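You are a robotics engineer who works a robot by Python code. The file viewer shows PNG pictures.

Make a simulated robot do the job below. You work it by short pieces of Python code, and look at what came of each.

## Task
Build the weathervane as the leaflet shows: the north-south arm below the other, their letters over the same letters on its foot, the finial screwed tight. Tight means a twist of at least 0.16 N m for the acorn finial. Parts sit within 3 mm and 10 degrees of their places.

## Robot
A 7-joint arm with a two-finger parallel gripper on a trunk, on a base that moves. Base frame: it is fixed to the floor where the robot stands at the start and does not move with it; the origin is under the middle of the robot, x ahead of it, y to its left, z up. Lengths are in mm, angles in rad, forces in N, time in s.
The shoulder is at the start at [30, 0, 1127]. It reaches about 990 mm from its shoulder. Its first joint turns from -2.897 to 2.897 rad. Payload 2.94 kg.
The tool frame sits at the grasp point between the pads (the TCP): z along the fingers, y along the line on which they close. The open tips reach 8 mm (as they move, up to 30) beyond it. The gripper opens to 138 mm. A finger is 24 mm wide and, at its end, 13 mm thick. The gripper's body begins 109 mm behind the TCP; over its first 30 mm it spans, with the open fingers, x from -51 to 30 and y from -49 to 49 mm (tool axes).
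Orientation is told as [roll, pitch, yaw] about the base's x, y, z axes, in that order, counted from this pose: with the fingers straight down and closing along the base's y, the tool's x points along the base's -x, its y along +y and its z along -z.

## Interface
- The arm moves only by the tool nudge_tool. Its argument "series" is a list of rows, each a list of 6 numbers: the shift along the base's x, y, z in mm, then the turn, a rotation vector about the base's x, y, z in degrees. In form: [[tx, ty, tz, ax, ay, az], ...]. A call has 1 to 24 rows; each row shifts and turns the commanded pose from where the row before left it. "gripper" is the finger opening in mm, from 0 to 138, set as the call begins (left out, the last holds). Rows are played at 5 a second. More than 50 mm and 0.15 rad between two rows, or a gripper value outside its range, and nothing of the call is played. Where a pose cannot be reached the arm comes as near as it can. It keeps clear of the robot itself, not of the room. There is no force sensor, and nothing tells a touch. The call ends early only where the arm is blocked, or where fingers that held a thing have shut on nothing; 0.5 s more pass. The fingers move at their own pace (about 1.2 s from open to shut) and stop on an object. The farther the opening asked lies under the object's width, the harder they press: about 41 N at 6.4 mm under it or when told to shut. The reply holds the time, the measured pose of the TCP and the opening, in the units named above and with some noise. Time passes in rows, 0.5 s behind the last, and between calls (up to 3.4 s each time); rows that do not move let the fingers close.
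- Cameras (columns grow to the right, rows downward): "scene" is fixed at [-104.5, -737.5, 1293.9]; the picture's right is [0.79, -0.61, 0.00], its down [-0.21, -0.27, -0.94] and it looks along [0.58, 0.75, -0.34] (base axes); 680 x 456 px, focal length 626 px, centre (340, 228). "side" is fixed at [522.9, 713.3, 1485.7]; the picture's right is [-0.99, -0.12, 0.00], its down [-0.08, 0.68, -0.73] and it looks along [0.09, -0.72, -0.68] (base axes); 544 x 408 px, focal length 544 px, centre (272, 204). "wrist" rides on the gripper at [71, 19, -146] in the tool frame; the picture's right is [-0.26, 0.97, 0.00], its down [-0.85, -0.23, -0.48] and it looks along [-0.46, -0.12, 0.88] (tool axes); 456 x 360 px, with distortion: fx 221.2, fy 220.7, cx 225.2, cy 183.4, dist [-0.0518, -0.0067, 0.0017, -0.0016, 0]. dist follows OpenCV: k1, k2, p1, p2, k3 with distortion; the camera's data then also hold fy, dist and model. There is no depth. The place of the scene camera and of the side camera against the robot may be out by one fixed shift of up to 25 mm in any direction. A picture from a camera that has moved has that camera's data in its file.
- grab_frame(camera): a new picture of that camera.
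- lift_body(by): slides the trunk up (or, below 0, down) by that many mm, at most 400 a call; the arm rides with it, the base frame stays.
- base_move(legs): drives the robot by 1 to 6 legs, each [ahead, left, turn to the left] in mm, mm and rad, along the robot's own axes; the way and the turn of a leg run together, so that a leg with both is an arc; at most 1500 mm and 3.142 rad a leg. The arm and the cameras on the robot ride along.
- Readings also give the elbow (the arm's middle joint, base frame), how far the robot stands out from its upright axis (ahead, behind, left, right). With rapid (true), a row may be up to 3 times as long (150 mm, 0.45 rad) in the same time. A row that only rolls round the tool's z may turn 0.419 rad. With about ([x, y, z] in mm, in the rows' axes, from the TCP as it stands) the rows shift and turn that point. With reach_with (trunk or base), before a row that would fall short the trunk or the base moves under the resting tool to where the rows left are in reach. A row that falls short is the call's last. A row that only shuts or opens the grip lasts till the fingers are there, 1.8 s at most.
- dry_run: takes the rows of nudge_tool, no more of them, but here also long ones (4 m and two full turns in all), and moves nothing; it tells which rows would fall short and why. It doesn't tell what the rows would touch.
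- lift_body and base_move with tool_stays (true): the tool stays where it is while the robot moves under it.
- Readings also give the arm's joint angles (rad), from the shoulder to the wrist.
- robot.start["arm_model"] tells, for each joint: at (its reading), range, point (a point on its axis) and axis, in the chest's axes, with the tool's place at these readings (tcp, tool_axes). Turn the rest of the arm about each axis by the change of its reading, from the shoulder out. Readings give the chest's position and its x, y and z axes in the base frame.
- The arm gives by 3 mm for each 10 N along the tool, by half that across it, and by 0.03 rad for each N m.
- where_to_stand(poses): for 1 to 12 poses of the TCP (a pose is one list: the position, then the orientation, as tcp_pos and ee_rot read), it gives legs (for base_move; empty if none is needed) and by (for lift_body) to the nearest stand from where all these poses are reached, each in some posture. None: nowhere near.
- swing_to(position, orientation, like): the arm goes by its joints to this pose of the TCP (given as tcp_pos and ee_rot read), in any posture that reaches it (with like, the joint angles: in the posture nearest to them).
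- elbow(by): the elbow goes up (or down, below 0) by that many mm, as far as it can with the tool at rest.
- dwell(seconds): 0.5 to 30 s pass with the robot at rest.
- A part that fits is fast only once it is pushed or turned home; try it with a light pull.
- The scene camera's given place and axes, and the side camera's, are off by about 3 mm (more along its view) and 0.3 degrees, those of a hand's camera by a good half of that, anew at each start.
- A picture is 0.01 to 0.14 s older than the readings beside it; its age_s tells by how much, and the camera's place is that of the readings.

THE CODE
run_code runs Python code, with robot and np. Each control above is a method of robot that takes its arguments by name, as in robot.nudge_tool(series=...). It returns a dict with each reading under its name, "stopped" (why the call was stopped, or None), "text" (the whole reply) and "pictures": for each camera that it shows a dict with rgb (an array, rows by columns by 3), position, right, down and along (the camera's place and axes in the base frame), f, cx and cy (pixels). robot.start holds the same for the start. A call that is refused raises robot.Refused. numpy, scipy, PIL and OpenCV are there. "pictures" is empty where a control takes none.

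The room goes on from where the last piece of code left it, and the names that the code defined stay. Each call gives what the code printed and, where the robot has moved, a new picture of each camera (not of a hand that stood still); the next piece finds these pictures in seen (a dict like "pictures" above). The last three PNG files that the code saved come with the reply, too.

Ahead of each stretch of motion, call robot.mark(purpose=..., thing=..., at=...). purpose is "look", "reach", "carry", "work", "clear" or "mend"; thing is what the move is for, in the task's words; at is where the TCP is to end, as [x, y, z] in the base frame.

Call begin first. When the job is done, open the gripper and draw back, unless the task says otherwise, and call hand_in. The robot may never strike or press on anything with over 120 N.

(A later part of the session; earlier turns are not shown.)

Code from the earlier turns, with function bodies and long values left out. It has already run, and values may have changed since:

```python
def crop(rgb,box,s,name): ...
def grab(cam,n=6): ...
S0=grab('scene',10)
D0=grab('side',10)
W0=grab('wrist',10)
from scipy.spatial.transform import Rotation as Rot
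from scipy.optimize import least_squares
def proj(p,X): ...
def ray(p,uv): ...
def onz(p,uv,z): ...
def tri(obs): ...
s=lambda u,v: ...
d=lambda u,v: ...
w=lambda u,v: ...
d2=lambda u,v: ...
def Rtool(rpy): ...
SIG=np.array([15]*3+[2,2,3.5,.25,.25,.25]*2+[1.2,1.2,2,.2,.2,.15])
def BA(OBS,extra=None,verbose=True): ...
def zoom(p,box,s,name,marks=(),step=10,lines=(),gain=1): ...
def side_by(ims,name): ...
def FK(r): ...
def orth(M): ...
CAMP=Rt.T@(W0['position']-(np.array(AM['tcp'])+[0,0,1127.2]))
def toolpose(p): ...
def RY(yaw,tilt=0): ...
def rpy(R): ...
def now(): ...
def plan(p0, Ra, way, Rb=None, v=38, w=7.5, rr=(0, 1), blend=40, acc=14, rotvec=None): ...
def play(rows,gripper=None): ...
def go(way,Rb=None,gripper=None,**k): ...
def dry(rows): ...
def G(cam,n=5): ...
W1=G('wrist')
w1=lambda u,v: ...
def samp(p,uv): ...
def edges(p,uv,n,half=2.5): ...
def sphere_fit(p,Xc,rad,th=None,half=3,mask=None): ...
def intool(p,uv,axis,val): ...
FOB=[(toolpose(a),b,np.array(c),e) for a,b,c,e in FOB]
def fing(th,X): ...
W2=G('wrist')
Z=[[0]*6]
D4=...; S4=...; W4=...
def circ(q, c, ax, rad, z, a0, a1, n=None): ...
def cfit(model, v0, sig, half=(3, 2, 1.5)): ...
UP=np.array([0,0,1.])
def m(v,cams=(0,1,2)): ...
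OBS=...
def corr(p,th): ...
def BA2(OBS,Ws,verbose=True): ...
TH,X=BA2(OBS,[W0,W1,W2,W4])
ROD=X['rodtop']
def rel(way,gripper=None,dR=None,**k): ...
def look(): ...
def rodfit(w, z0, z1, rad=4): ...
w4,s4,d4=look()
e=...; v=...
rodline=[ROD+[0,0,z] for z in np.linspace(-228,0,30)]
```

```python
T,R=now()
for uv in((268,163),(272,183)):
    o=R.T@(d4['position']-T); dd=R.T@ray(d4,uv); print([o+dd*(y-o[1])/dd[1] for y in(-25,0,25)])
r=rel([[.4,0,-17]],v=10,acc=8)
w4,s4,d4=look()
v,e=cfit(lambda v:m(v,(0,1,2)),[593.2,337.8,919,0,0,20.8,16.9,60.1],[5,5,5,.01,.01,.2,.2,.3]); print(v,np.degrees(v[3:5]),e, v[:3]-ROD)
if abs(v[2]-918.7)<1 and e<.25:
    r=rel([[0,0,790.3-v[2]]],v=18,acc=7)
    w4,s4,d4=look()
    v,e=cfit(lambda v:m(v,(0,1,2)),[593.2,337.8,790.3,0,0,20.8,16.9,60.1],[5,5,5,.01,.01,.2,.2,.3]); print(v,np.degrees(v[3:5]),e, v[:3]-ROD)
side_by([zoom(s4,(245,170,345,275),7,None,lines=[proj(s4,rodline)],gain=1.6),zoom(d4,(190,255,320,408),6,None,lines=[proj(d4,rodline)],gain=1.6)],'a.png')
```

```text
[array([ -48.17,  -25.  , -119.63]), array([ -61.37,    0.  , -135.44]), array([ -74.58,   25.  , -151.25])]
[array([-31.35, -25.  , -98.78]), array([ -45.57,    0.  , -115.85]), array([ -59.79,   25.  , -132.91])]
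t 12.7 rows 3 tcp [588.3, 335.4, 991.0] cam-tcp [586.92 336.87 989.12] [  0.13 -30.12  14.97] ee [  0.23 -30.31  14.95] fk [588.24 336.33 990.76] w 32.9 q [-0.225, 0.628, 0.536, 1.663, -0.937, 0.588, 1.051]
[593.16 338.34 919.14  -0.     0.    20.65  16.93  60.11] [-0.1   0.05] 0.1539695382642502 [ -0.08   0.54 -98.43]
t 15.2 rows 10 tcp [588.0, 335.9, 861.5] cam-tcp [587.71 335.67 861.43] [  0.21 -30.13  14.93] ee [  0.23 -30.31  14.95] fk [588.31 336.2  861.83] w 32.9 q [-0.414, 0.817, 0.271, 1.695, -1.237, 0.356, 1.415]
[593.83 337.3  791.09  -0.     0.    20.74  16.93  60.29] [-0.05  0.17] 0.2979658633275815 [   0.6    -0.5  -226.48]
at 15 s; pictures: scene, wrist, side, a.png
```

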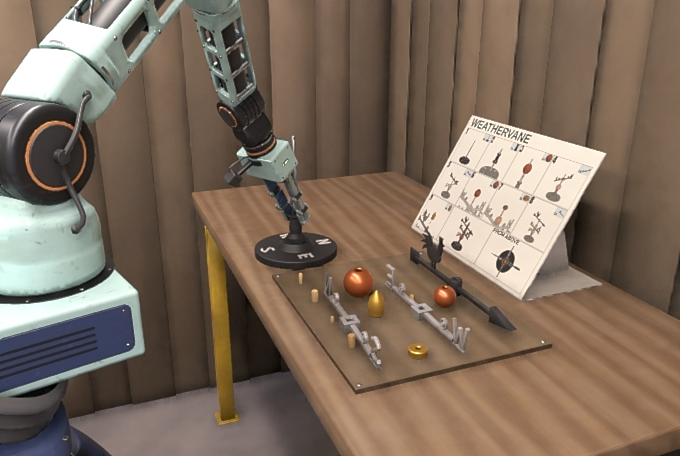

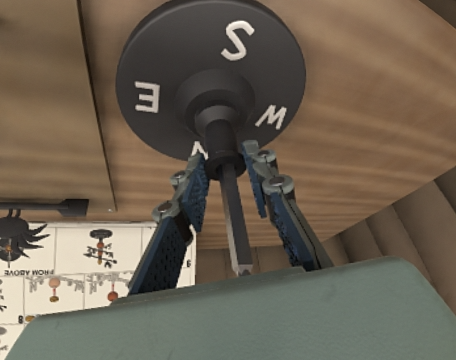

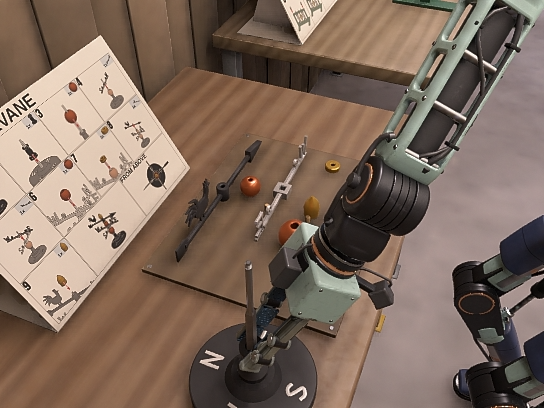

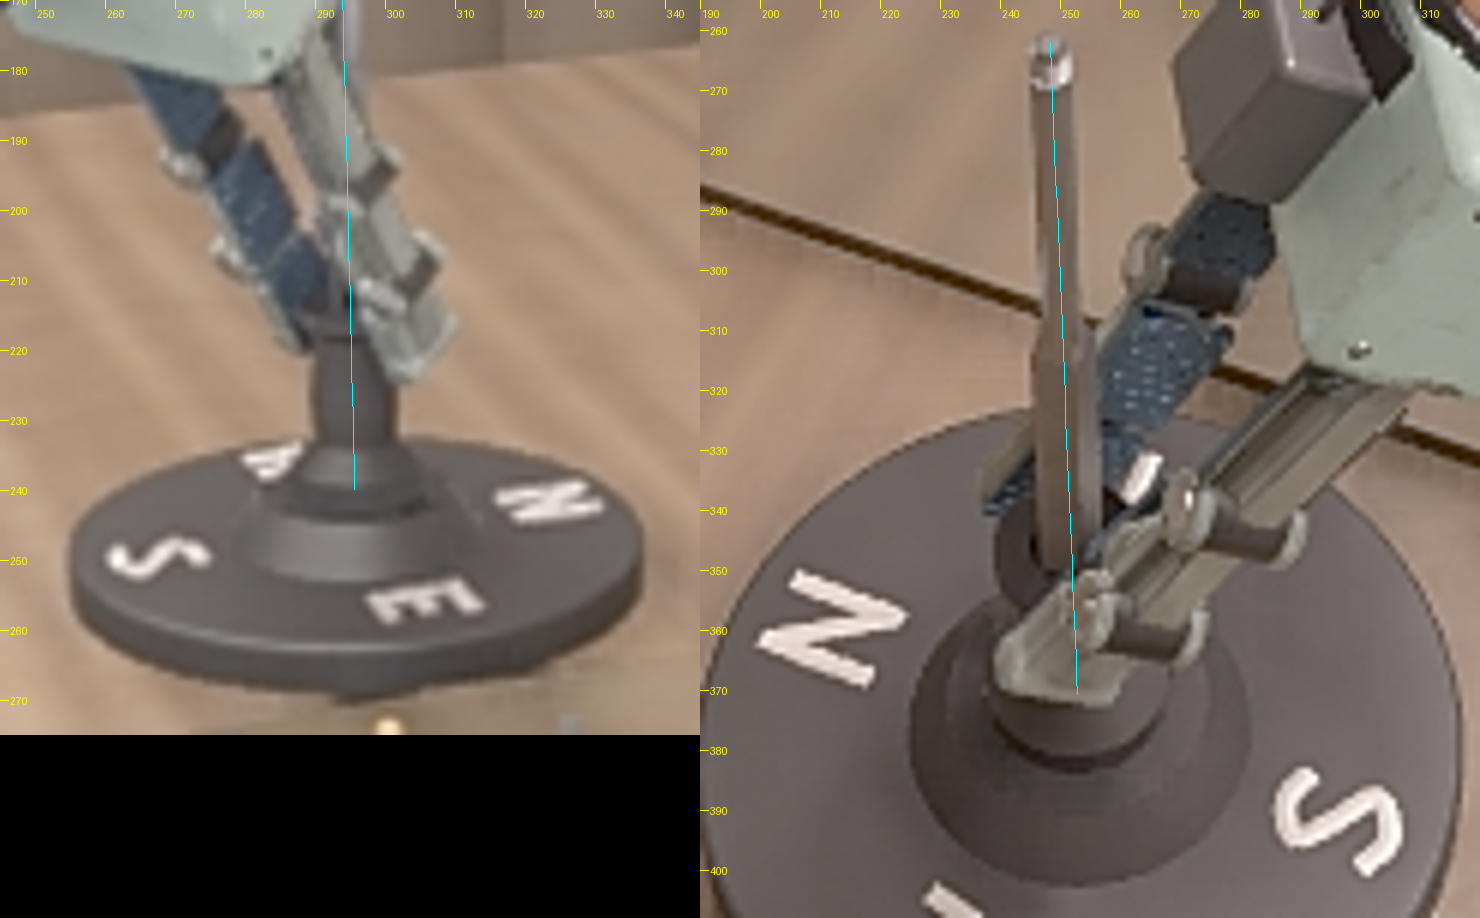

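```python
print('peg',tri([(corr(D0,TH),(308,216.8)),(corr(W1,TH),(296.3,97))]))
Rb=RY(5,30); tg=X['bigball']-14.5*Rb[:,2]
p,R=now(); via=p+[-65,-17,30]
rows=plan(p,R,[via,tg-68*Rb[:,2]],Rb,rr=(.2,1),blend=22)
robot.mark(purpose='clear',thing='black sleeve',at=via.tolist())
play(Z,gripper=74)
robot.mark(purpose='reach',thing='big copper ball',at=tg.tolist())
r=play(rows)
W5,S5,D5=G('wrist'),G('scene'),G('side')
def ballpos(ps,X0,rad,masks=None):
    ob=[]
    for i,p in enumerate(ps):
        uv,al,e=sphere_fit(p,X0,rad,mask=masks[i] if masks else None); q=corr(p,TH); ob.append((q,uv)); print(p['name'],uv,'pred',proj(q,X0),'r',np.sin(al)*np.linalg.norm(X0-q['position']),e)
    return tri(ob)
print(ballpos([W5,S5,D5],X['bigball'],27.2))
```

```text
peg (array([538.96,  19.15, 781.33]), [array([0.11, 0.14]), array([-0.07,  0.29])])
t 15.9 rows 1 tcp [588.0, 335.9, 861.6] cam-tcp [587.71 335.69 861.54] [  0.21 -30.13  14.93] ee [  0.23 -30.31  14.95] fk [588.31 336.2  861.83] w 73.9 q [-0.414, 0.817, 0.271, 1.695, -1.237, 0.356, 1.415]
t 18.6 rows 11 tcp [518.5, 77.9, 864.7] cam-tcp [517.66  77.13 863.65] [ -0.16 -29.97   5.31] ee [ -0.06 -29.97   5.27] fk [519.08  77.09 864.83] w 73.9 q [0.098, 0.559, 0.312, 2.278, -2.409, 0.272, 2.412]
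wrist [225.24 142.19] pred [224.41 142.27] r 27.195379033431106 0.20557014751850056
scene [358.18 282.72] pred [358.29 282.43] r 26.90521332667945 0.1888182010861669
side [294.51 235.57] pred [294.41 235.6 ] r 27.40661985521789 0.2630545912919241
(array([558.74,  79.69, 792.92]), [array([-0.53, -0.13]), array([-0.04, -0.28]), array([-0.08,  0.24])])
at 19 s; pictures: scene, wrist, side
```

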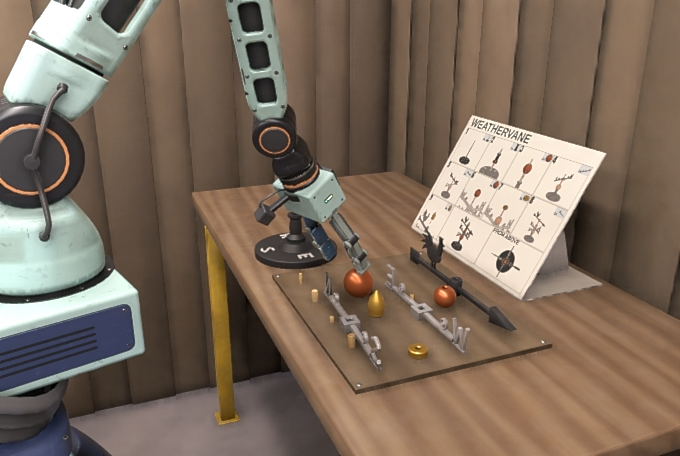

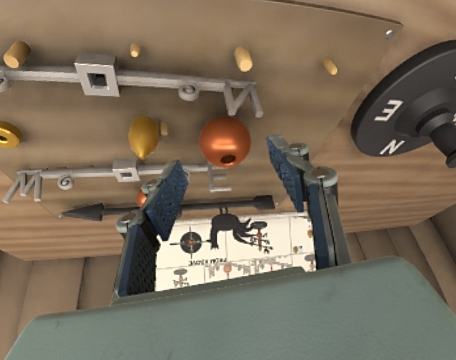

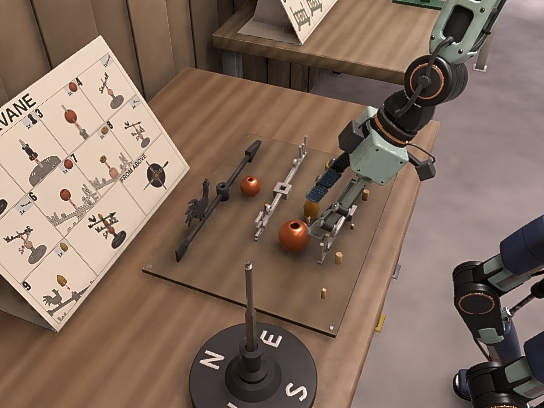

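```python
w5,s5,d5=[corr(p,TH) for p in(W5,S5,D5)]
Bc=np.array([558.75,79.7,793])
mh=lambda v:[(q,circ(q,Bc,[v[0],v[1],1],v[2],np.sqrt(27.1**2-v[2]**2),-180,174)) for q in(w5,d5)]
v,e=cfit(mh,[0,0,8],[.1,.1,1]); print(np.degrees(v[:2]),v,e)
side_by([zoom(q,b,s_,None,lines=[proj(q,circ(q,Bc,UP,8.3,25.8,-180,180))]) for q,b,s_ in((w5,(190,110,260,175),10),(d5,(272,215,317,258),15))],'a.png')
p,R=now(); tg=Bc-14.5*Rb[:,2]; Rr=RY(10,30); t2=ROD+[0,0,26+16]-14.5*Rr[:,2]
rowsA=plan(p,R,[tg],Rb,v=22,acc=9); rowsB=plan(tg,Rb,[tg+[0,0,120],[t2[0]-10,t2[1]-140,t2[2]+4],t2],Rr,rr=(.5,1),blend=[60,70])
print(len(rowsA),len(rowsB)); rr_=robot.dry_run(series=rowsA+rowsB); print(rr_['text'],rr_.keys())
```

```text
[-4.77  2.31] [-0.08  0.04  6.97] 0.4134333429894992
6 14
every row is in reach dict_keys(['stopped', 'text', 'every row is in reach', 'pictures'])
at 19 s; pictures: scene, wrist, side, a.png
```

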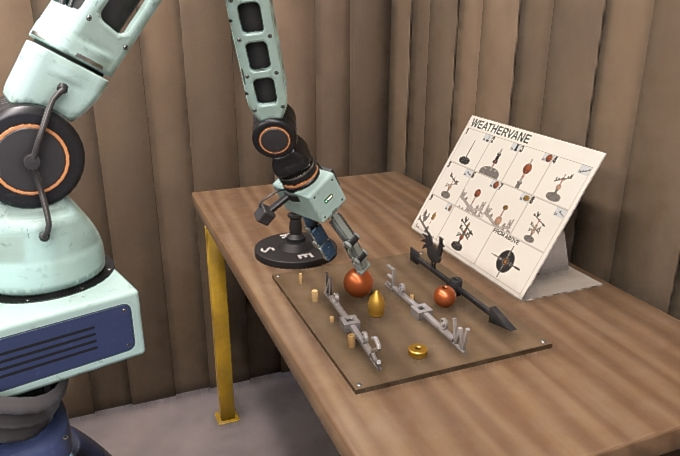

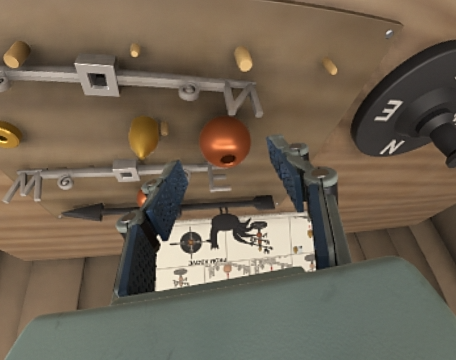

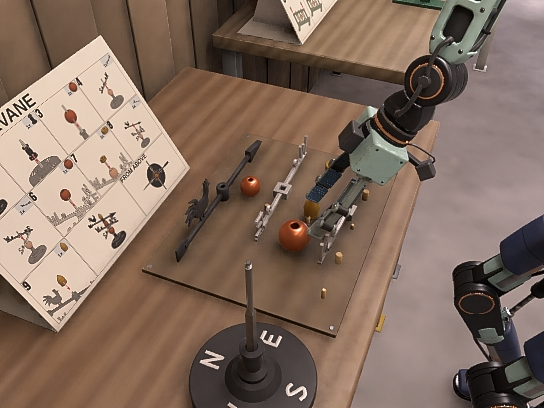

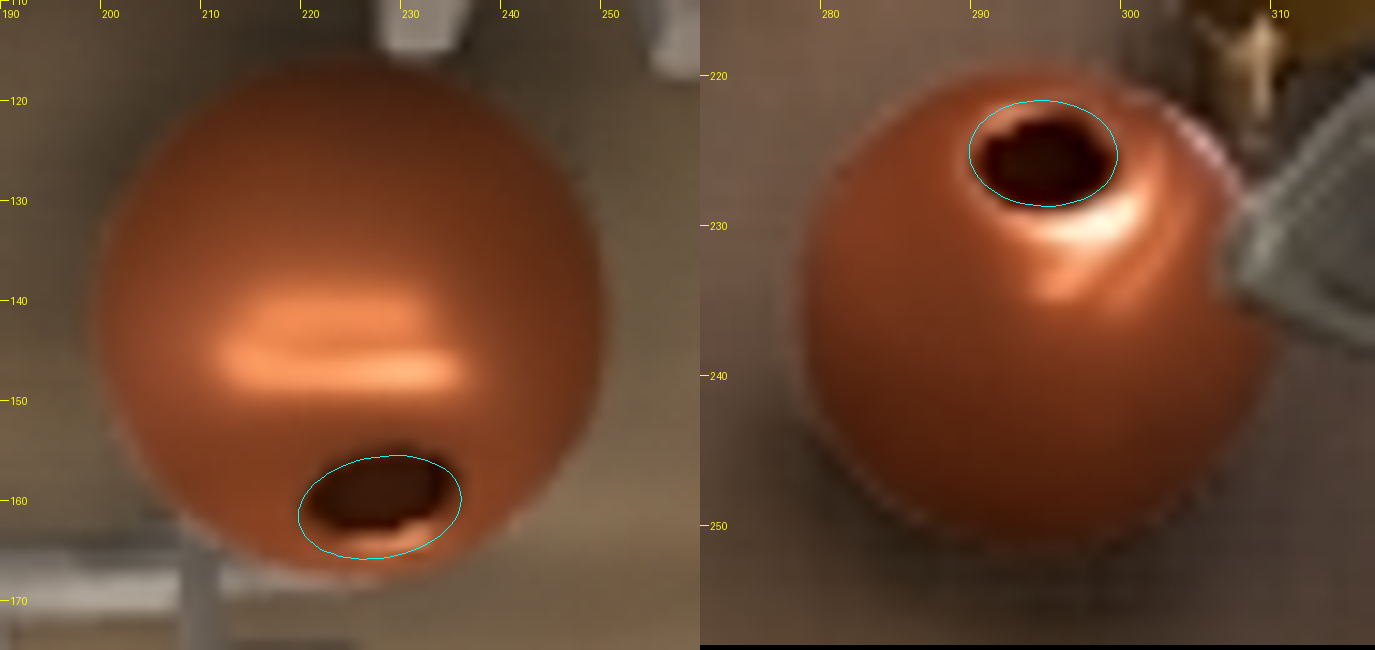

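```python
def tl(p):
    # the hand camera, told in the tool's frame
    T,R=toolpose(p); q=corr(p,TH); o=dict(q); o['position']=R.T@(q['position']-T)
    for k in('right','down','along'): o[k]=R.T@q[k]
    return o
r=play(rowsA)
W6=G('wrist'); uv,al,e=sphere_fit(W6,Bc,27.2); T,R=toolpose(W6); bt=R.T@(onz(corr(W6,TH),uv,793)-T); print('ball in tool',bt,e)
if abs(bt[1])<1.6 and abs(bt[0])<3 and e<.4:
    r=play(Z,gripper=46)
    W7=G('wrist')
    if 50<r['width']<57:
        robot.mark(purpose='carry',thing='big copper ball',at=(t2-[0,0,184]).tolist())
        p,R=now()
        r=go([p+[0,0,120],[t2[0]-10,t2[1]-140,t2[2]+4],t2],Rr,rr=(.5,1),blend=[60,70])
        W8,S8,D8=G('wrist'),G('scene'),G('side')
        T,R=toolpose(W8); B8,e=ballpos([W8,S8,D8],T+R@bt,27.2); print(B8,e,B8-ROD)
        side_by([zoom(q,(180,115,270,205),5.5,None,lines=[proj(corr(q,TH),circ(corr(q,TH),c,UP,8.3,25.8,-180,180))]) for q,c in((W6,Bc),(W7,Bc),(W8,B8))],'a.png')
        rodline=[ROD+[0,0,z] for z in np.linspace(-168,70,30)]
        side_by([zoom(q,b,s_,None,[proj(corr(q,TH),B8)],lines=[proj(corr(q,TH),rodline)]) for q,b,s_ in((W8,(175,50,275,210),5),(S8,(265,85,320,165),9),(D8,(215,190,285,300),7))],'b.png')
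```

```text
t 20.2 rows 6 tcp [552.1, 78.0, 805.1] cam-tcp [552.77  77.6  806.95] [ -0.25 -29.96   4.81] ee [ -0.11 -29.85   4.81] fk [553.5   78.29 807.54] w 73.9 q [0.12, 0.771, 0.333, 2.138, -2.452, 0.353, 2.403]
ball in tool [-0.69  0.65 16.5 ] 0.24337767698398124
t 20.9 rows 1 tcp [552.2, 78.3, 805.2] cam-tcp [552.8   77.81 807.09] [ -0.27 -29.97   4.84] ee [ -0.06 -29.97   4.76] fk [553.42  78.81 807.64] w 55.0 q [0.119, 0.771, 0.333, 2.138, -2.452, 0.353, 2.402]
t 24.4 rows 14 tcp [586.0, 337.8, 1071.4] cam-tcp [ 584.73  338.31 1070.54] [  0.24 -29.88  10.15] ee [  0.34 -29.97  10.08] fk [ 586.12  338.32 1071.17] w 55.0 q [-1.428, 0.897, -1.332, 1.553, -2.154, -0.883, 2.937]
wrist [225.66 167.58] pred [226.6  167.03] r 27.921912461164446 0.24728412754635024
scene [291.91 116.3 ] pred [291.92 116.71] r 26.919276956417864 0.21356229294632334
side [248.5  238.06] pred [246.88 239.65] r 27.847952267496108 0.413938523838592
[ 592.07  339.39 1057.79] [array([-0.39, -0.03]), array([-0.18, -0.05]), array([-0.32,  0.06])] [-1.16  1.59 40.22]
at 24 s; pictures: scene, wrist, side, a.png, b.png
```

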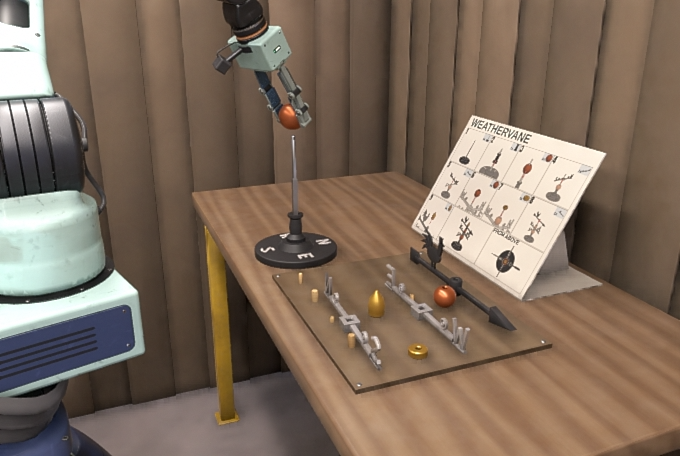

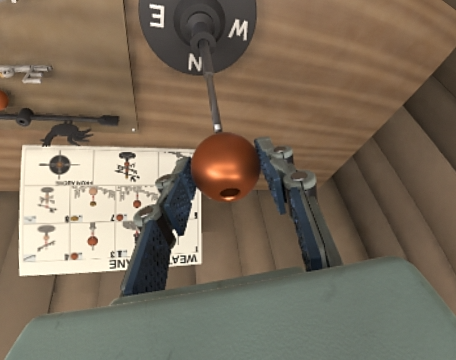

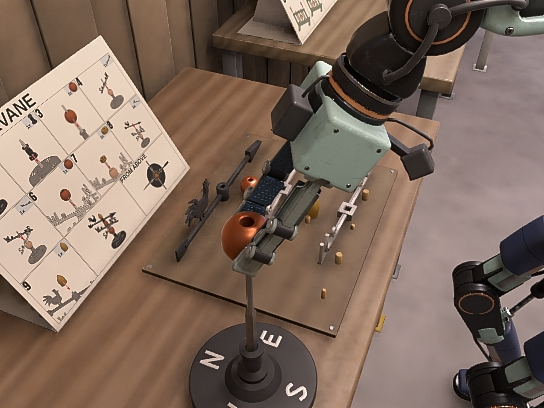

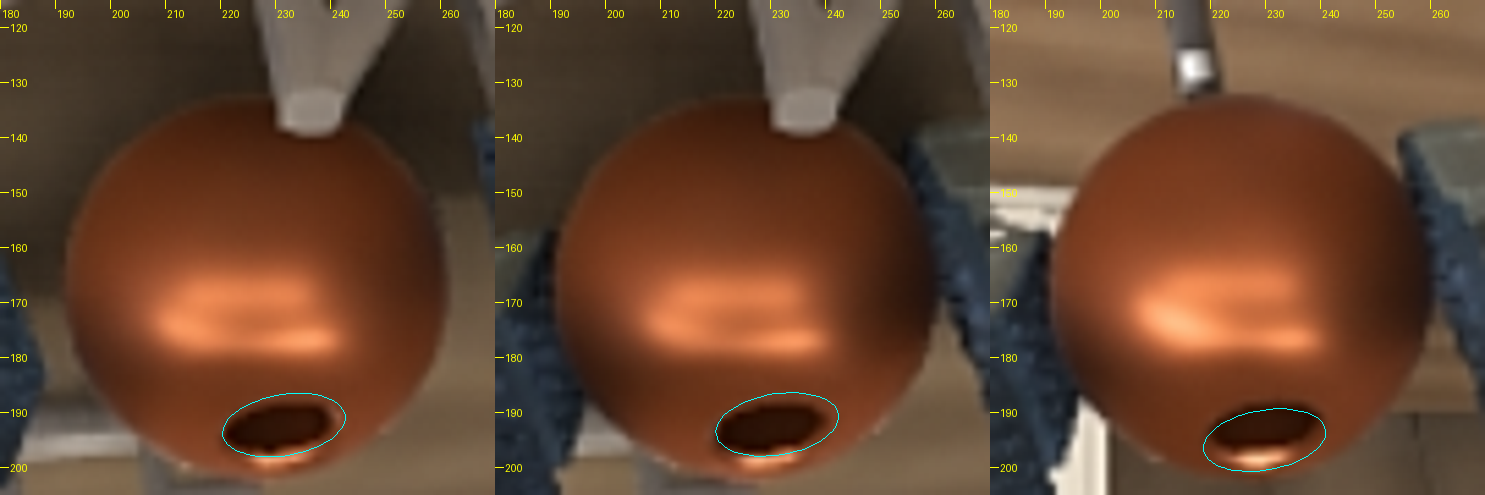

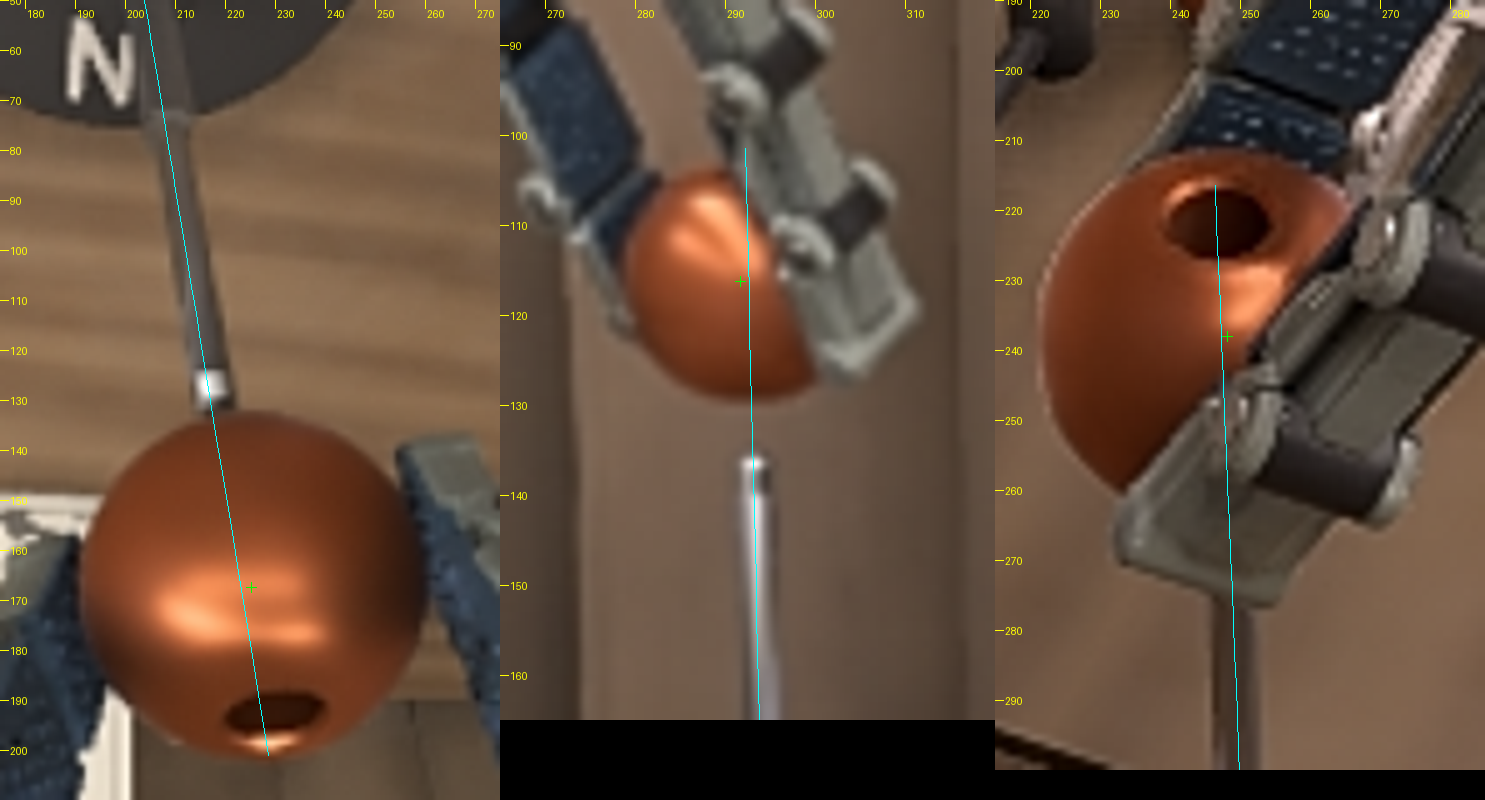

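```python
print(r['text'])
def sil(q,c,rad,a0,a1):
    # outline of a ball; angle 0 = picture right, 90 = picture down
    dd=np.array(c)-q['position']; D=np.linalg.norm(dd); dd/=D; e1=np.cross(q['down'],dd); e1/=np.linalg.norm(e1); e2=np.cross(dd,e1)
    a=np.radians(np.linspace(a0,a1,max(5,int(abs(a1-a0)/5)))); k=rad/D
    return c-dd*rad*k+rad*np.sqrt(1-k*k)*(np.outer(np.cos(a),e1)+np.outer(np.sin(a),e2))
w4,s4,d4=[corr(p,TH) for p in(W8,S8,D8)]
def mb(v,cams=(0,1,2)):
    o=[]
    if 0 in cams: o+=[(w4,sil(w4,v[:3],v[3],a,b)) for a,b in((20,140),(195,250),(275,320))]
    if 1 in cams: o+=[(d4,sil(d4,v[:3],v[3],135,300))]
    if 2 in cams: o+=[(s4,sil(s4,v[:3],v[3],60,255))]
    return o
for cams in((0,1,2),(0,1),(1,2),(0,2)):
    v,e=cfit(lambda v:mb(v,cams),np.r_[B8,27.8],[5,5,5,.3]); print(cams,v,e,v[:3]-ROD)
print(rodfit(w4,940,1005),rodfit(corr(D0,TH),945,1005),rodfit(s4,930,960))
rows=plan([0,0,0],np.eye(3),[[.9,-1.4,-10],[.9,-1.4,-96]],v=18,acc=7,blend=5)
dry(rows+[[0,0,-20,0,0,0]]*4+[[0,0,-7,0,0,0],[-40,-7,15,0,0,0],[-40,-7,15,0,0,0]])
```

```text
time: 24.4
tcp_pos: [586.0, 337.8, 1071.4]
ee_rot: [0.006, -0.523, 0.176]
width: 55.0
joint angles: [-1.428, 0.897, -1.332, 1.553, -2.154, -0.883, 2.937]
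elbow: [104.0, 279.0, 1346.5]
joints allow a turn about the tool's z of: [0.175, -6.283]
trunk travel left (down, up): [-348.0, 106.0]
robot x, y, heading: [0.7, -2.9, -0.001]
stands out: [617.0, 283.0, 385.0, 283.0]
chest position: [1.5, 0.2, 1128.0]
chest axes: [[1.0, 0.0, -0.0002], [0.0, 1.0, -0.0001], [0.0002, 0.0001, 1.0]]
(0, 1, 2) [ 592.09  339.58 1057.81   27.52] 0.345508198089318 [-1.14  1.78 40.24]
(0, 1) [ 591.87  339.64 1057.98   27.57] 0.21938168403853045 [-1.36  1.83 40.41]
(1, 2) [ 592.32  338.45 1057.92   27.26] 0.24427506749829228 [-0.91  0.65 40.35]
(0, 2) [ 592.75  339.69 1057.32   27.61] 0.303589994373374 [-0.48  1.89 39.75]
(array([0.83, 3.98]), array([-0.03,  1.  ,  0.  ]), np.float64(0.11862260563409835)) (array([0.22, 3.81]), array([ 0.98,  0.18, -0.  ]), np.float64(0.16296482884570382)) (array([-1.86,  2.69]), array([-0.84,  0.55,  0.  ]), np.float64(0.08536742797030746))
every row is in reach
at 24 s; pictures: scene, wrist, side
```

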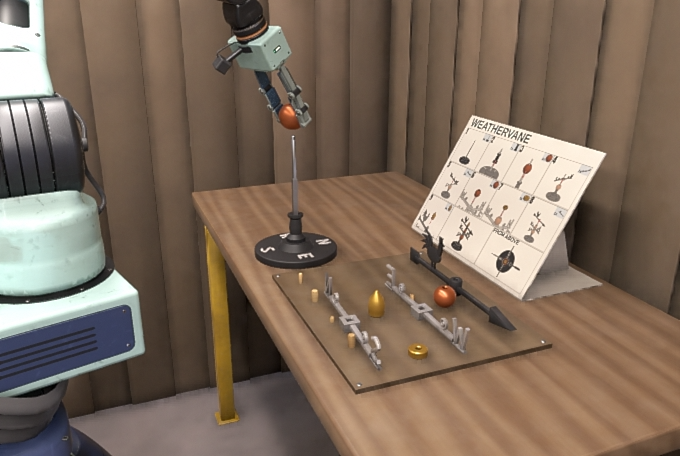

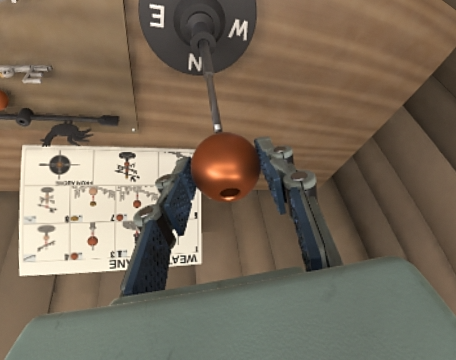

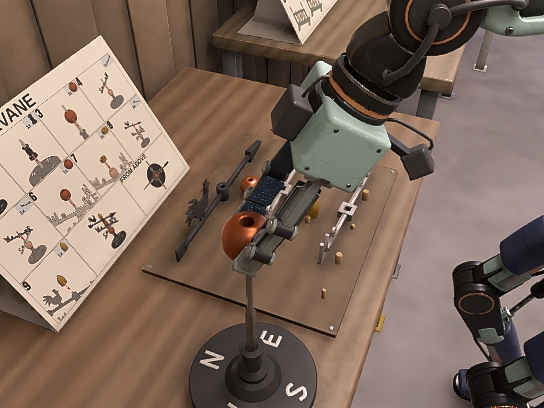

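```python
r=rel([[1.2,-.9,-10],[1.2,-.9,-96]],v=18,acc=7,blend=5)
w4,s4,d4=look()
def mb(v,cams=(0,1,2)):
    o=[]
    if 0 in cams: o+=[(w4,sil(w4,v[:3],v[3],a,b)) for a,b in((20,65),(100,140),(195,245),(275,320))]
    if 1 in cams: o+=[(d4,sil(d4,v[:3],v[3],135,250)),(d4,sil(d4,v[:3],v[3],280,300))]
    if 2 in cams: o+=[(s4,sil(s4,v[:3],v[3],110,250))]
    return o
for cams in((0,1,2),(0,1),(1,2)):
    v,e=cfit(lambda v:mb(v,cams),[593.2,337.8,961.8,27.5],[5,5,5,.1]); print(cams,v,e,v[:3]-ROD)
print(rodfit(w4,1002,1009),rodfit(w4,860,905,6.5))
rodline=[ROD+[0,0,z] for z in np.linspace(-168,0,30)]
side_by([zoom(q,b,s_,None,[proj(q,v[:3])],lines=[proj(q,rodline)],gain=1.3) for q,b,s_ in((w4,(175,90,275,240),6),(d4,(215,250,285,350),9))],'b.png')
```

```text
t 26.4 rows 8 tcp [586.0, 335.8, 974.3] cam-tcp [586.51 337.41 974.75] [  0.18 -29.92  10.12] ee [  0.23 -29.97  10.08] fk [587.5  336.38 975.32] w 55.0 q [-1.386, 0.983, -1.189, 1.653, -2.0, -0.703, 2.826]
(0, 1, 2) [593.01 338.83 962.59  27.43] 0.24019327442759933 [ -0.22   1.03 -54.98]
(0, 1) [592.94 338.85 962.64  27.44] 0.19416579767049538 [ -0.29   1.05 -54.93]
(1, 2) [592.09 340.93 964.91  27.58] 0.2841083210539162 [ -1.14   3.13 -52.66]
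(array([1.01, 4.21]), array([-0.04,  1.  ,  0.  ]), np.float64(0.18845562549595526)) (array([0.99, 6.39]), array([-0.04,  1.  ,  0.  ]), np.float64(0.14478466196930267))
at 26 s; pictures: scene, wrist, side, b.png
```

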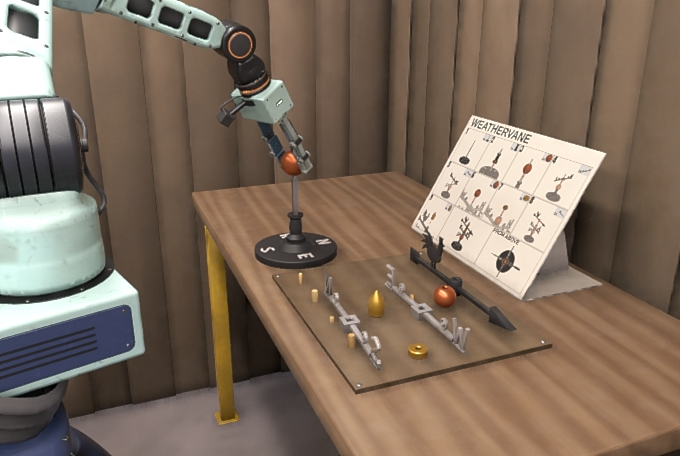

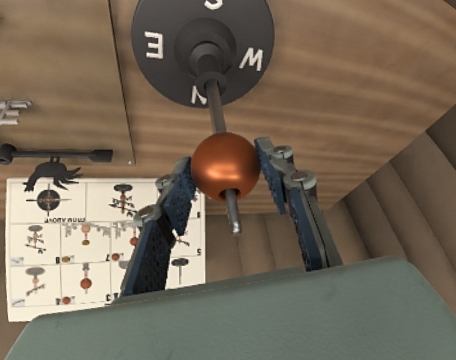

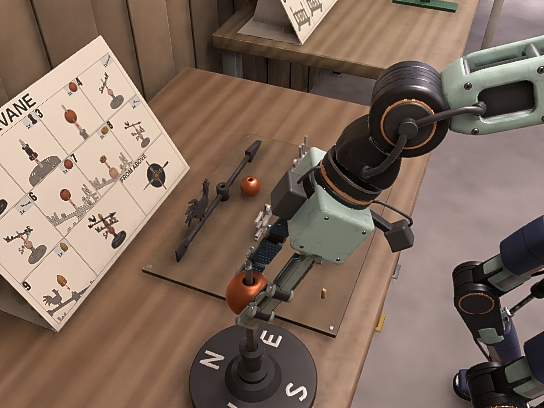

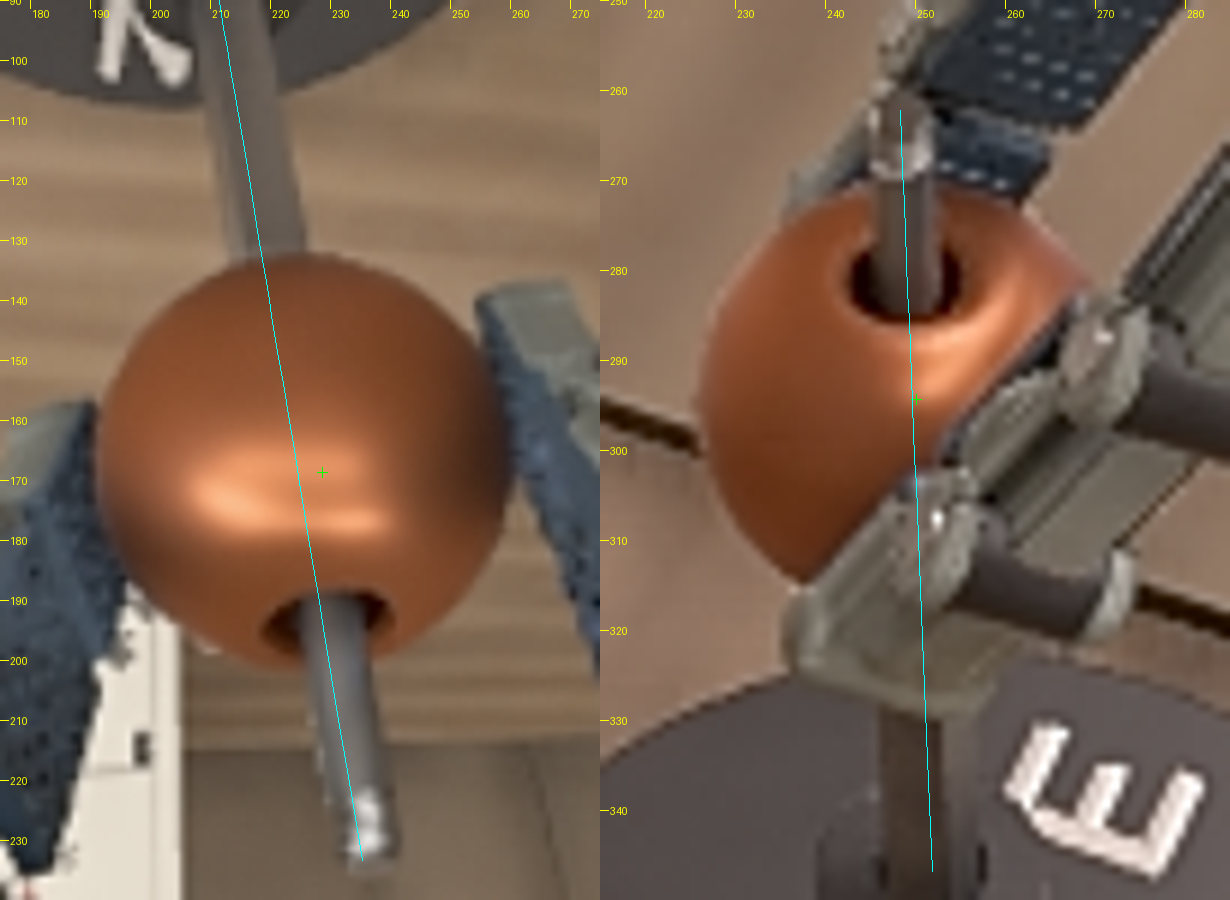

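```python
z0=now()[0][2]
r=rel([[.3,0,-18]],v=10,acc=8)
w4,s4,d4=look()
v,e=cfit(lambda v:mb(v,(0,1)),[593.2,338.3,944.5,27.45],[5,5,5,.1]); print(v,e,v[:3]-ROD,rodfit(w4,980,1000))
if abs(v[2]-944.5)<1.3 and abs(now()[0][2]-z0+18)<1.3:
    r=rel([[0,0,-68]],v=16,acc=7)
    w4,s4,d4=look()
    v,e=cfit(lambda v:mb(v,(0,1,2)),[593.2,338.3,876.3,27.45],[5,5,5,.1]); print(v,e,v[:3]-ROD)
side_by([zoom(s4,(255,130,335,275),7,None,lines=[proj(s4,rodline)],gain=1.6),zoom(w4,(165,80,295,280),5,None,lines=[proj(w4,rodline)],gain=1.4)],'a.png')
w5=corr(W5,TH)
zoom(W5,(0,35,280,270),5,'b.png',proj(w5,list(X.values())),gain=1.3)
zoom(W5,(100,150,150,190),22,'c.png',proj(w5,list(X.values())),gain=1.2,step=5)
```

```text
t 27.3 rows 3 tcp [586.9, 335.7, 957.4] cam-tcp [585.69 335.51 957.51] [  0.17 -29.9   10.05] ee [  0.34 -29.97  10.08] fk [587.88 336.77 958.74] w 55.0 q [-1.374, 0.998, -1.159, 1.663, -1.967, -0.672, 2.801]
[592.91 336.93 944.88  27.55] 0.20776158176330017 [ -0.32  -0.87 -72.69] (array([-0.56,  4.14]), array([-0.05,  1.  ,  0.  ]), np.float64(0.23340393850027535))
t 29.1 rows 7 tcp [585.6, 335.6, 888.9] cam-tcp [586.83 335.65 888.27] [  0.06 -29.92  10.23] ee [  0.23 -29.97  10.08] fk [588.13 335.64 890.49] w 55.0 q [-1.318, 1.07, -1.035, 1.681, -1.834, -0.555, 2.702]
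[593.45 337.11 875.94  27.5 ] 0.28560248334365423 [   0.22   -0.7  -141.63]
at 29 s; pictures: scene, wrist, side, a.png, b.png, c.png
```

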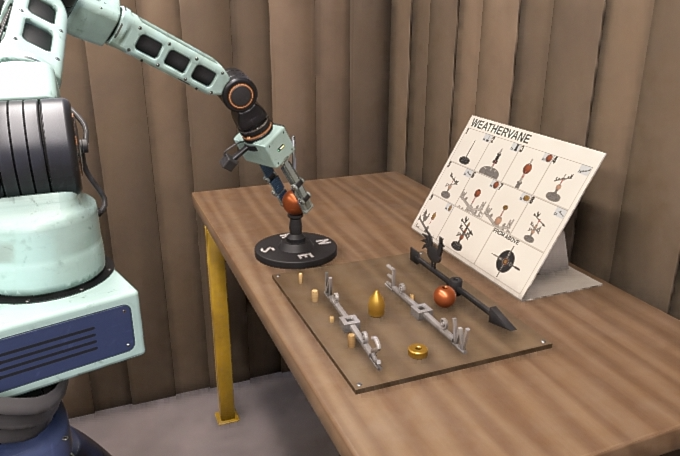

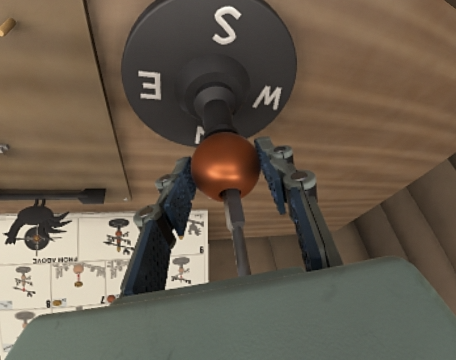

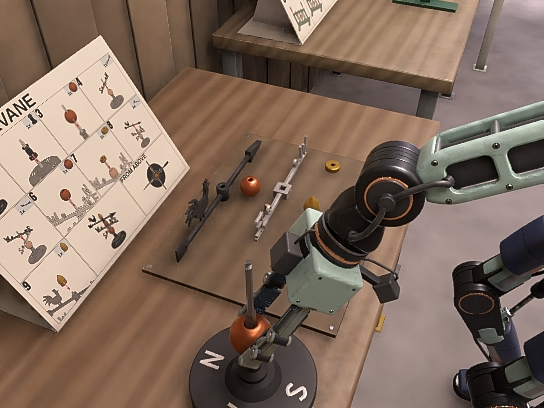

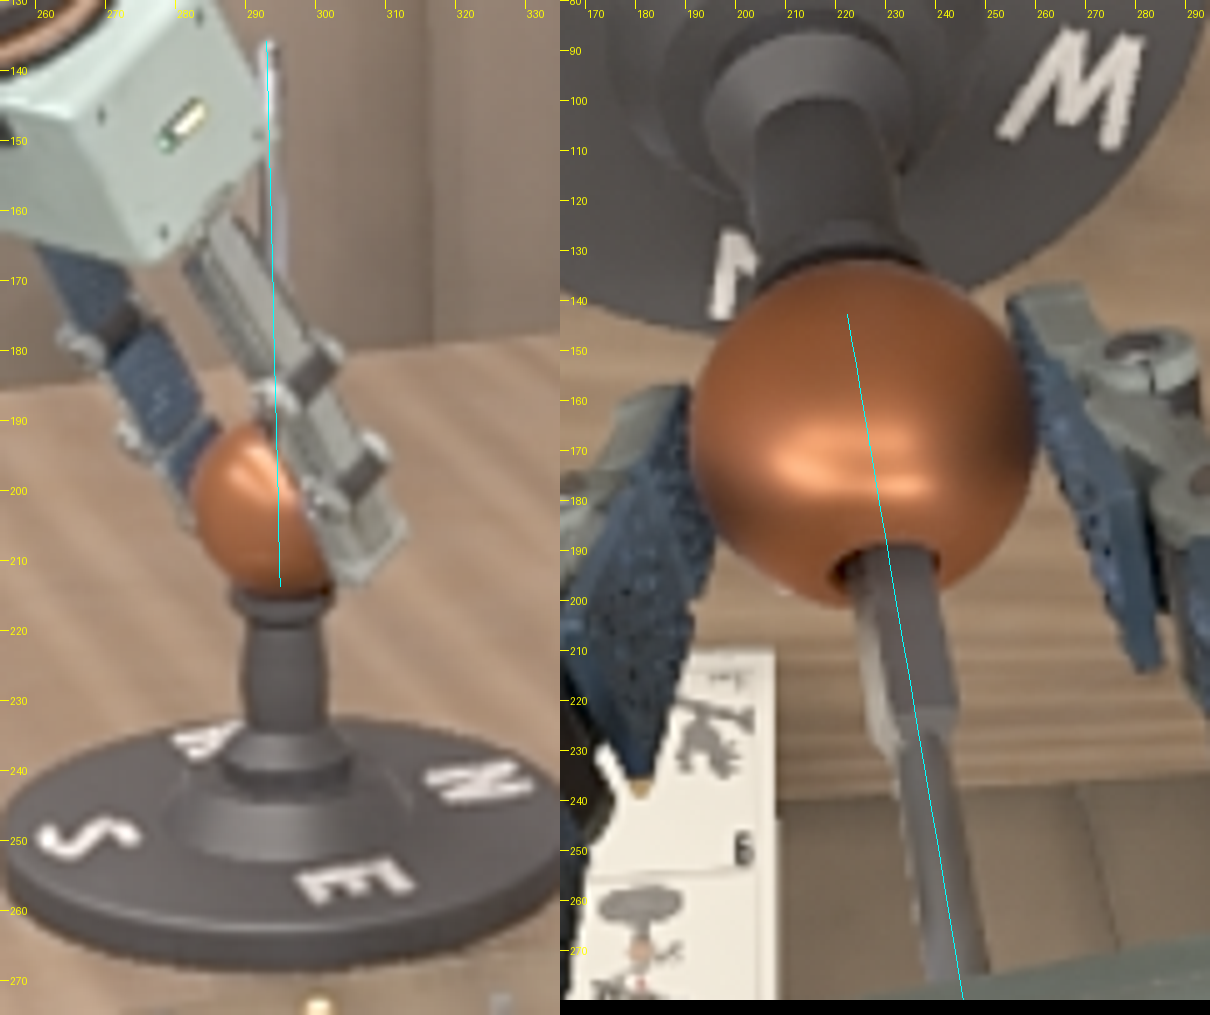

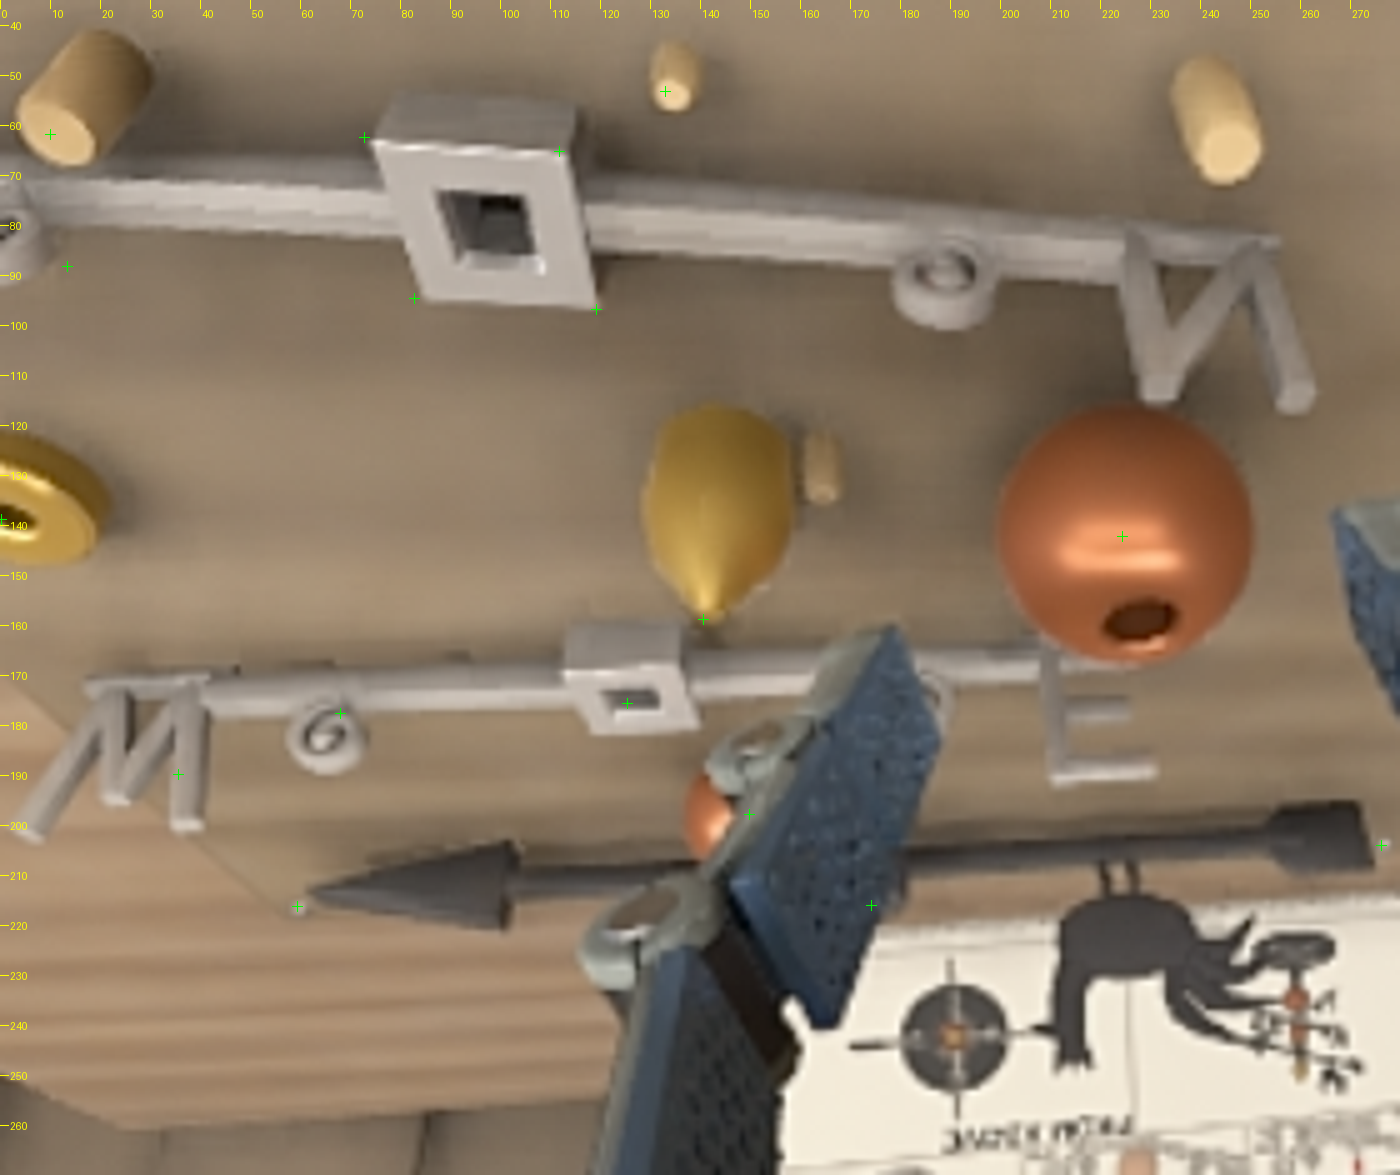

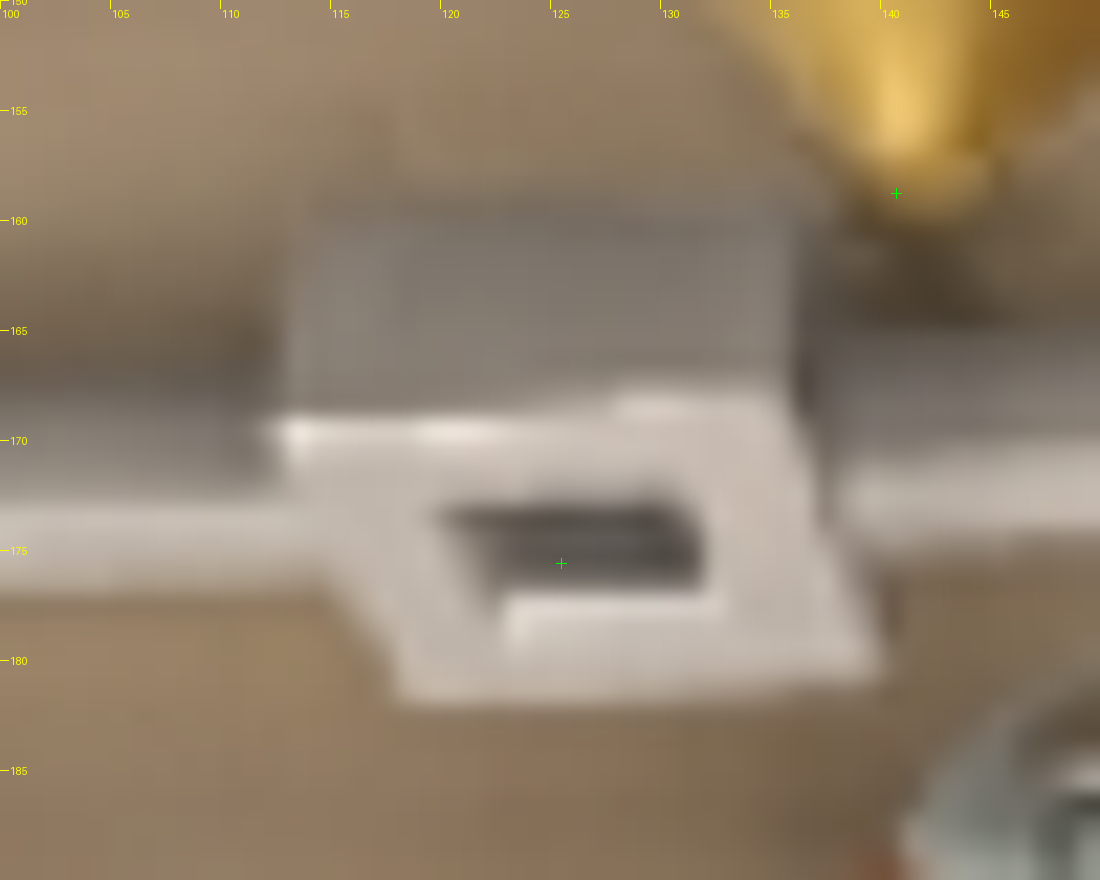

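```python
CH={'chest position':[0,0,1127.2],'chest axes':np.eye(3).tolist()}
def fk(q): return FK({**CH,'joint angles':q})
def ik(p,R,q0,w=1.):
    q0=np.array(q0,float)
    def f(q):
        a,b=fk(q); return np.r_[a-p,300*Rot.from_matrix(b@R.T).as_rotvec(),w*(q-q0)]
    return least_squares(f,q0).x
def linefit(q,c,ang,segs,z,rad):
    def mm(v):
        u=np.array([np.cos(np.radians(v[0])),np.sin(np.radians(v[0])),0]); n=np.cross(UP,u); cc=np.array([c[0],c[1],z])+n*v[1]
        e=np.cross(u,cc-q['position']); e/=np.linalg.norm(e)
        return [(q,cc+np.outer(np.linspace(a,b,12),u)+sg*v[2]*e) for a,b in segs for sg in(-1,1)]
    return cfit(mm,[ang,0,rad],[5,3,.5])
w1_=corr(W1,TH)
NS=np.mean([X[k] for k in X if k[:2]=='NS'],0)
for q in(w1_,w5,corr(D0,TH)):
    print(q['name'],'NS',linefit(q,NS,69.5,[(-58,-20),(20,58)],775.7,5),'EW',linefit(q,X['EW'],75,[(-58,-20),(20,58)],776,5),'arrow',linefit(q,X['arrow'],73,[(-90,-30),(30,110)],782.7,5))
a=[onz(w5,uv,775.7+14) for uv in((188.8,91),)]+[onz(w1_,uv,775.7+14) for uv in((334.5,46.5),(173.5,66.5))]; print(a,np.degrees(np.arctan2(*(a[1]-a[2])[1::-1])))
print('foot',np.degrees(np.arctan2(*(X['N']-X['S'])[1::-1])),np.degrees(np.arctan2(*(X['E']-ROD)[1::-1])))
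p,R=now(); via=p+[-85,-25,35]
qa=ik(via,R,r['joint angles']); Rn=RY(69.5); hv=np.array([NS[0],NS[1],875])
qb=ik(hv,Rn,[-0.2,.4,-.2,2,0,.7,-1.2]); print(qa,qb)
for t in np.linspace(0,1,11):
    a,b=fk(qa+(qb-qa)*t); print(a+30*b[:,2],b[:,2],a+b@CAMP)
```

```text
wrist NS (array([70.95, -0.91,  5.44]), np.float64(0.19070757294776106)) EW (array([75.42, -2.52,  4.98]), np.float64(0.20018507643429642)) arrow (array([74.73, -0.16,  5.18]), np.float64(0.1694589316765998))
wrist NS (array([71.2 , -1.03,  5.52]), np.float64(0.20657017629356994)) EW (array([76.22, -2.5 ,  5.26]), np.float64(0.3109069596762067)) arrow (array([74.88,  0.1 ,  5.06]), np.float64(0.19108263821595617))
side NS (array([70.86, -1.29,  4.21]), np.float64(0.06975655832908784)) EW (array([75.4 , -2.1 ,  4.09]), np.float64(0.10602814791225522)) arrow (array([74.68,  0.48,  4.84]), np.float64(0.14001662683296665))
[array([492.13,  59.22, 789.7 ]), array([491.83,  58.52, 789.7 ]), array([445.06, -77.23, 789.7 ])] 70.98970590228195
foot -15.58847272991726 -105.28203820491684
[-1.54  0.88 -1.11  1.99 -1.83 -0.48  2.63] [-0.07  0.54 -0.11  2.01  0.1   0.6  -1.32]
[516.55 313.33 897.27] [ 0.49  0.09 -0.87] [ 365.6  305.6 1014.4]
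[557.64 286.03 893.84] [ 0.55  0.1  -0.83] [399.22 268.26 999.46]
[592.95 243.8  892.27] [ 0.6   0.06 -0.8 ] [428.64 224.98 988.24]
[617.34 189.96 889.61] [ 0.63 -0.02 -0.78] [450.17 176.97 981.55]
[626.99 130.28 884.  ] [ 0.62 -0.11 -0.78] [461.43 127.1  979.62]
[620.51  71.99 874.9 ] [ 0.56 -0.21 -0.8 ] [462.42  79.13 982.24]
[599.31  22.39 863.22] [ 0.47 -0.27 -0.84] [455.67  36.28 988.68]
[567.44 -12.51 851.14] [ 0.34 -0.29 -0.89] [445.22   0.17 997.65]
[530.82 -29.18 841.74] [ 0.21 -0.25 -0.94] [ 435.06  -29.21 1007.25]
[496.   -27.2  838.55] [ 0.09 -0.15 -0.98] [ 428.01  -52.41 1015.49]
[468.88  -9.21 845.  ] [-0. -0. -1.] [ 425.69  -69.42 1021.28]
at 29 s; pictures: none, as the robot has not moved
```

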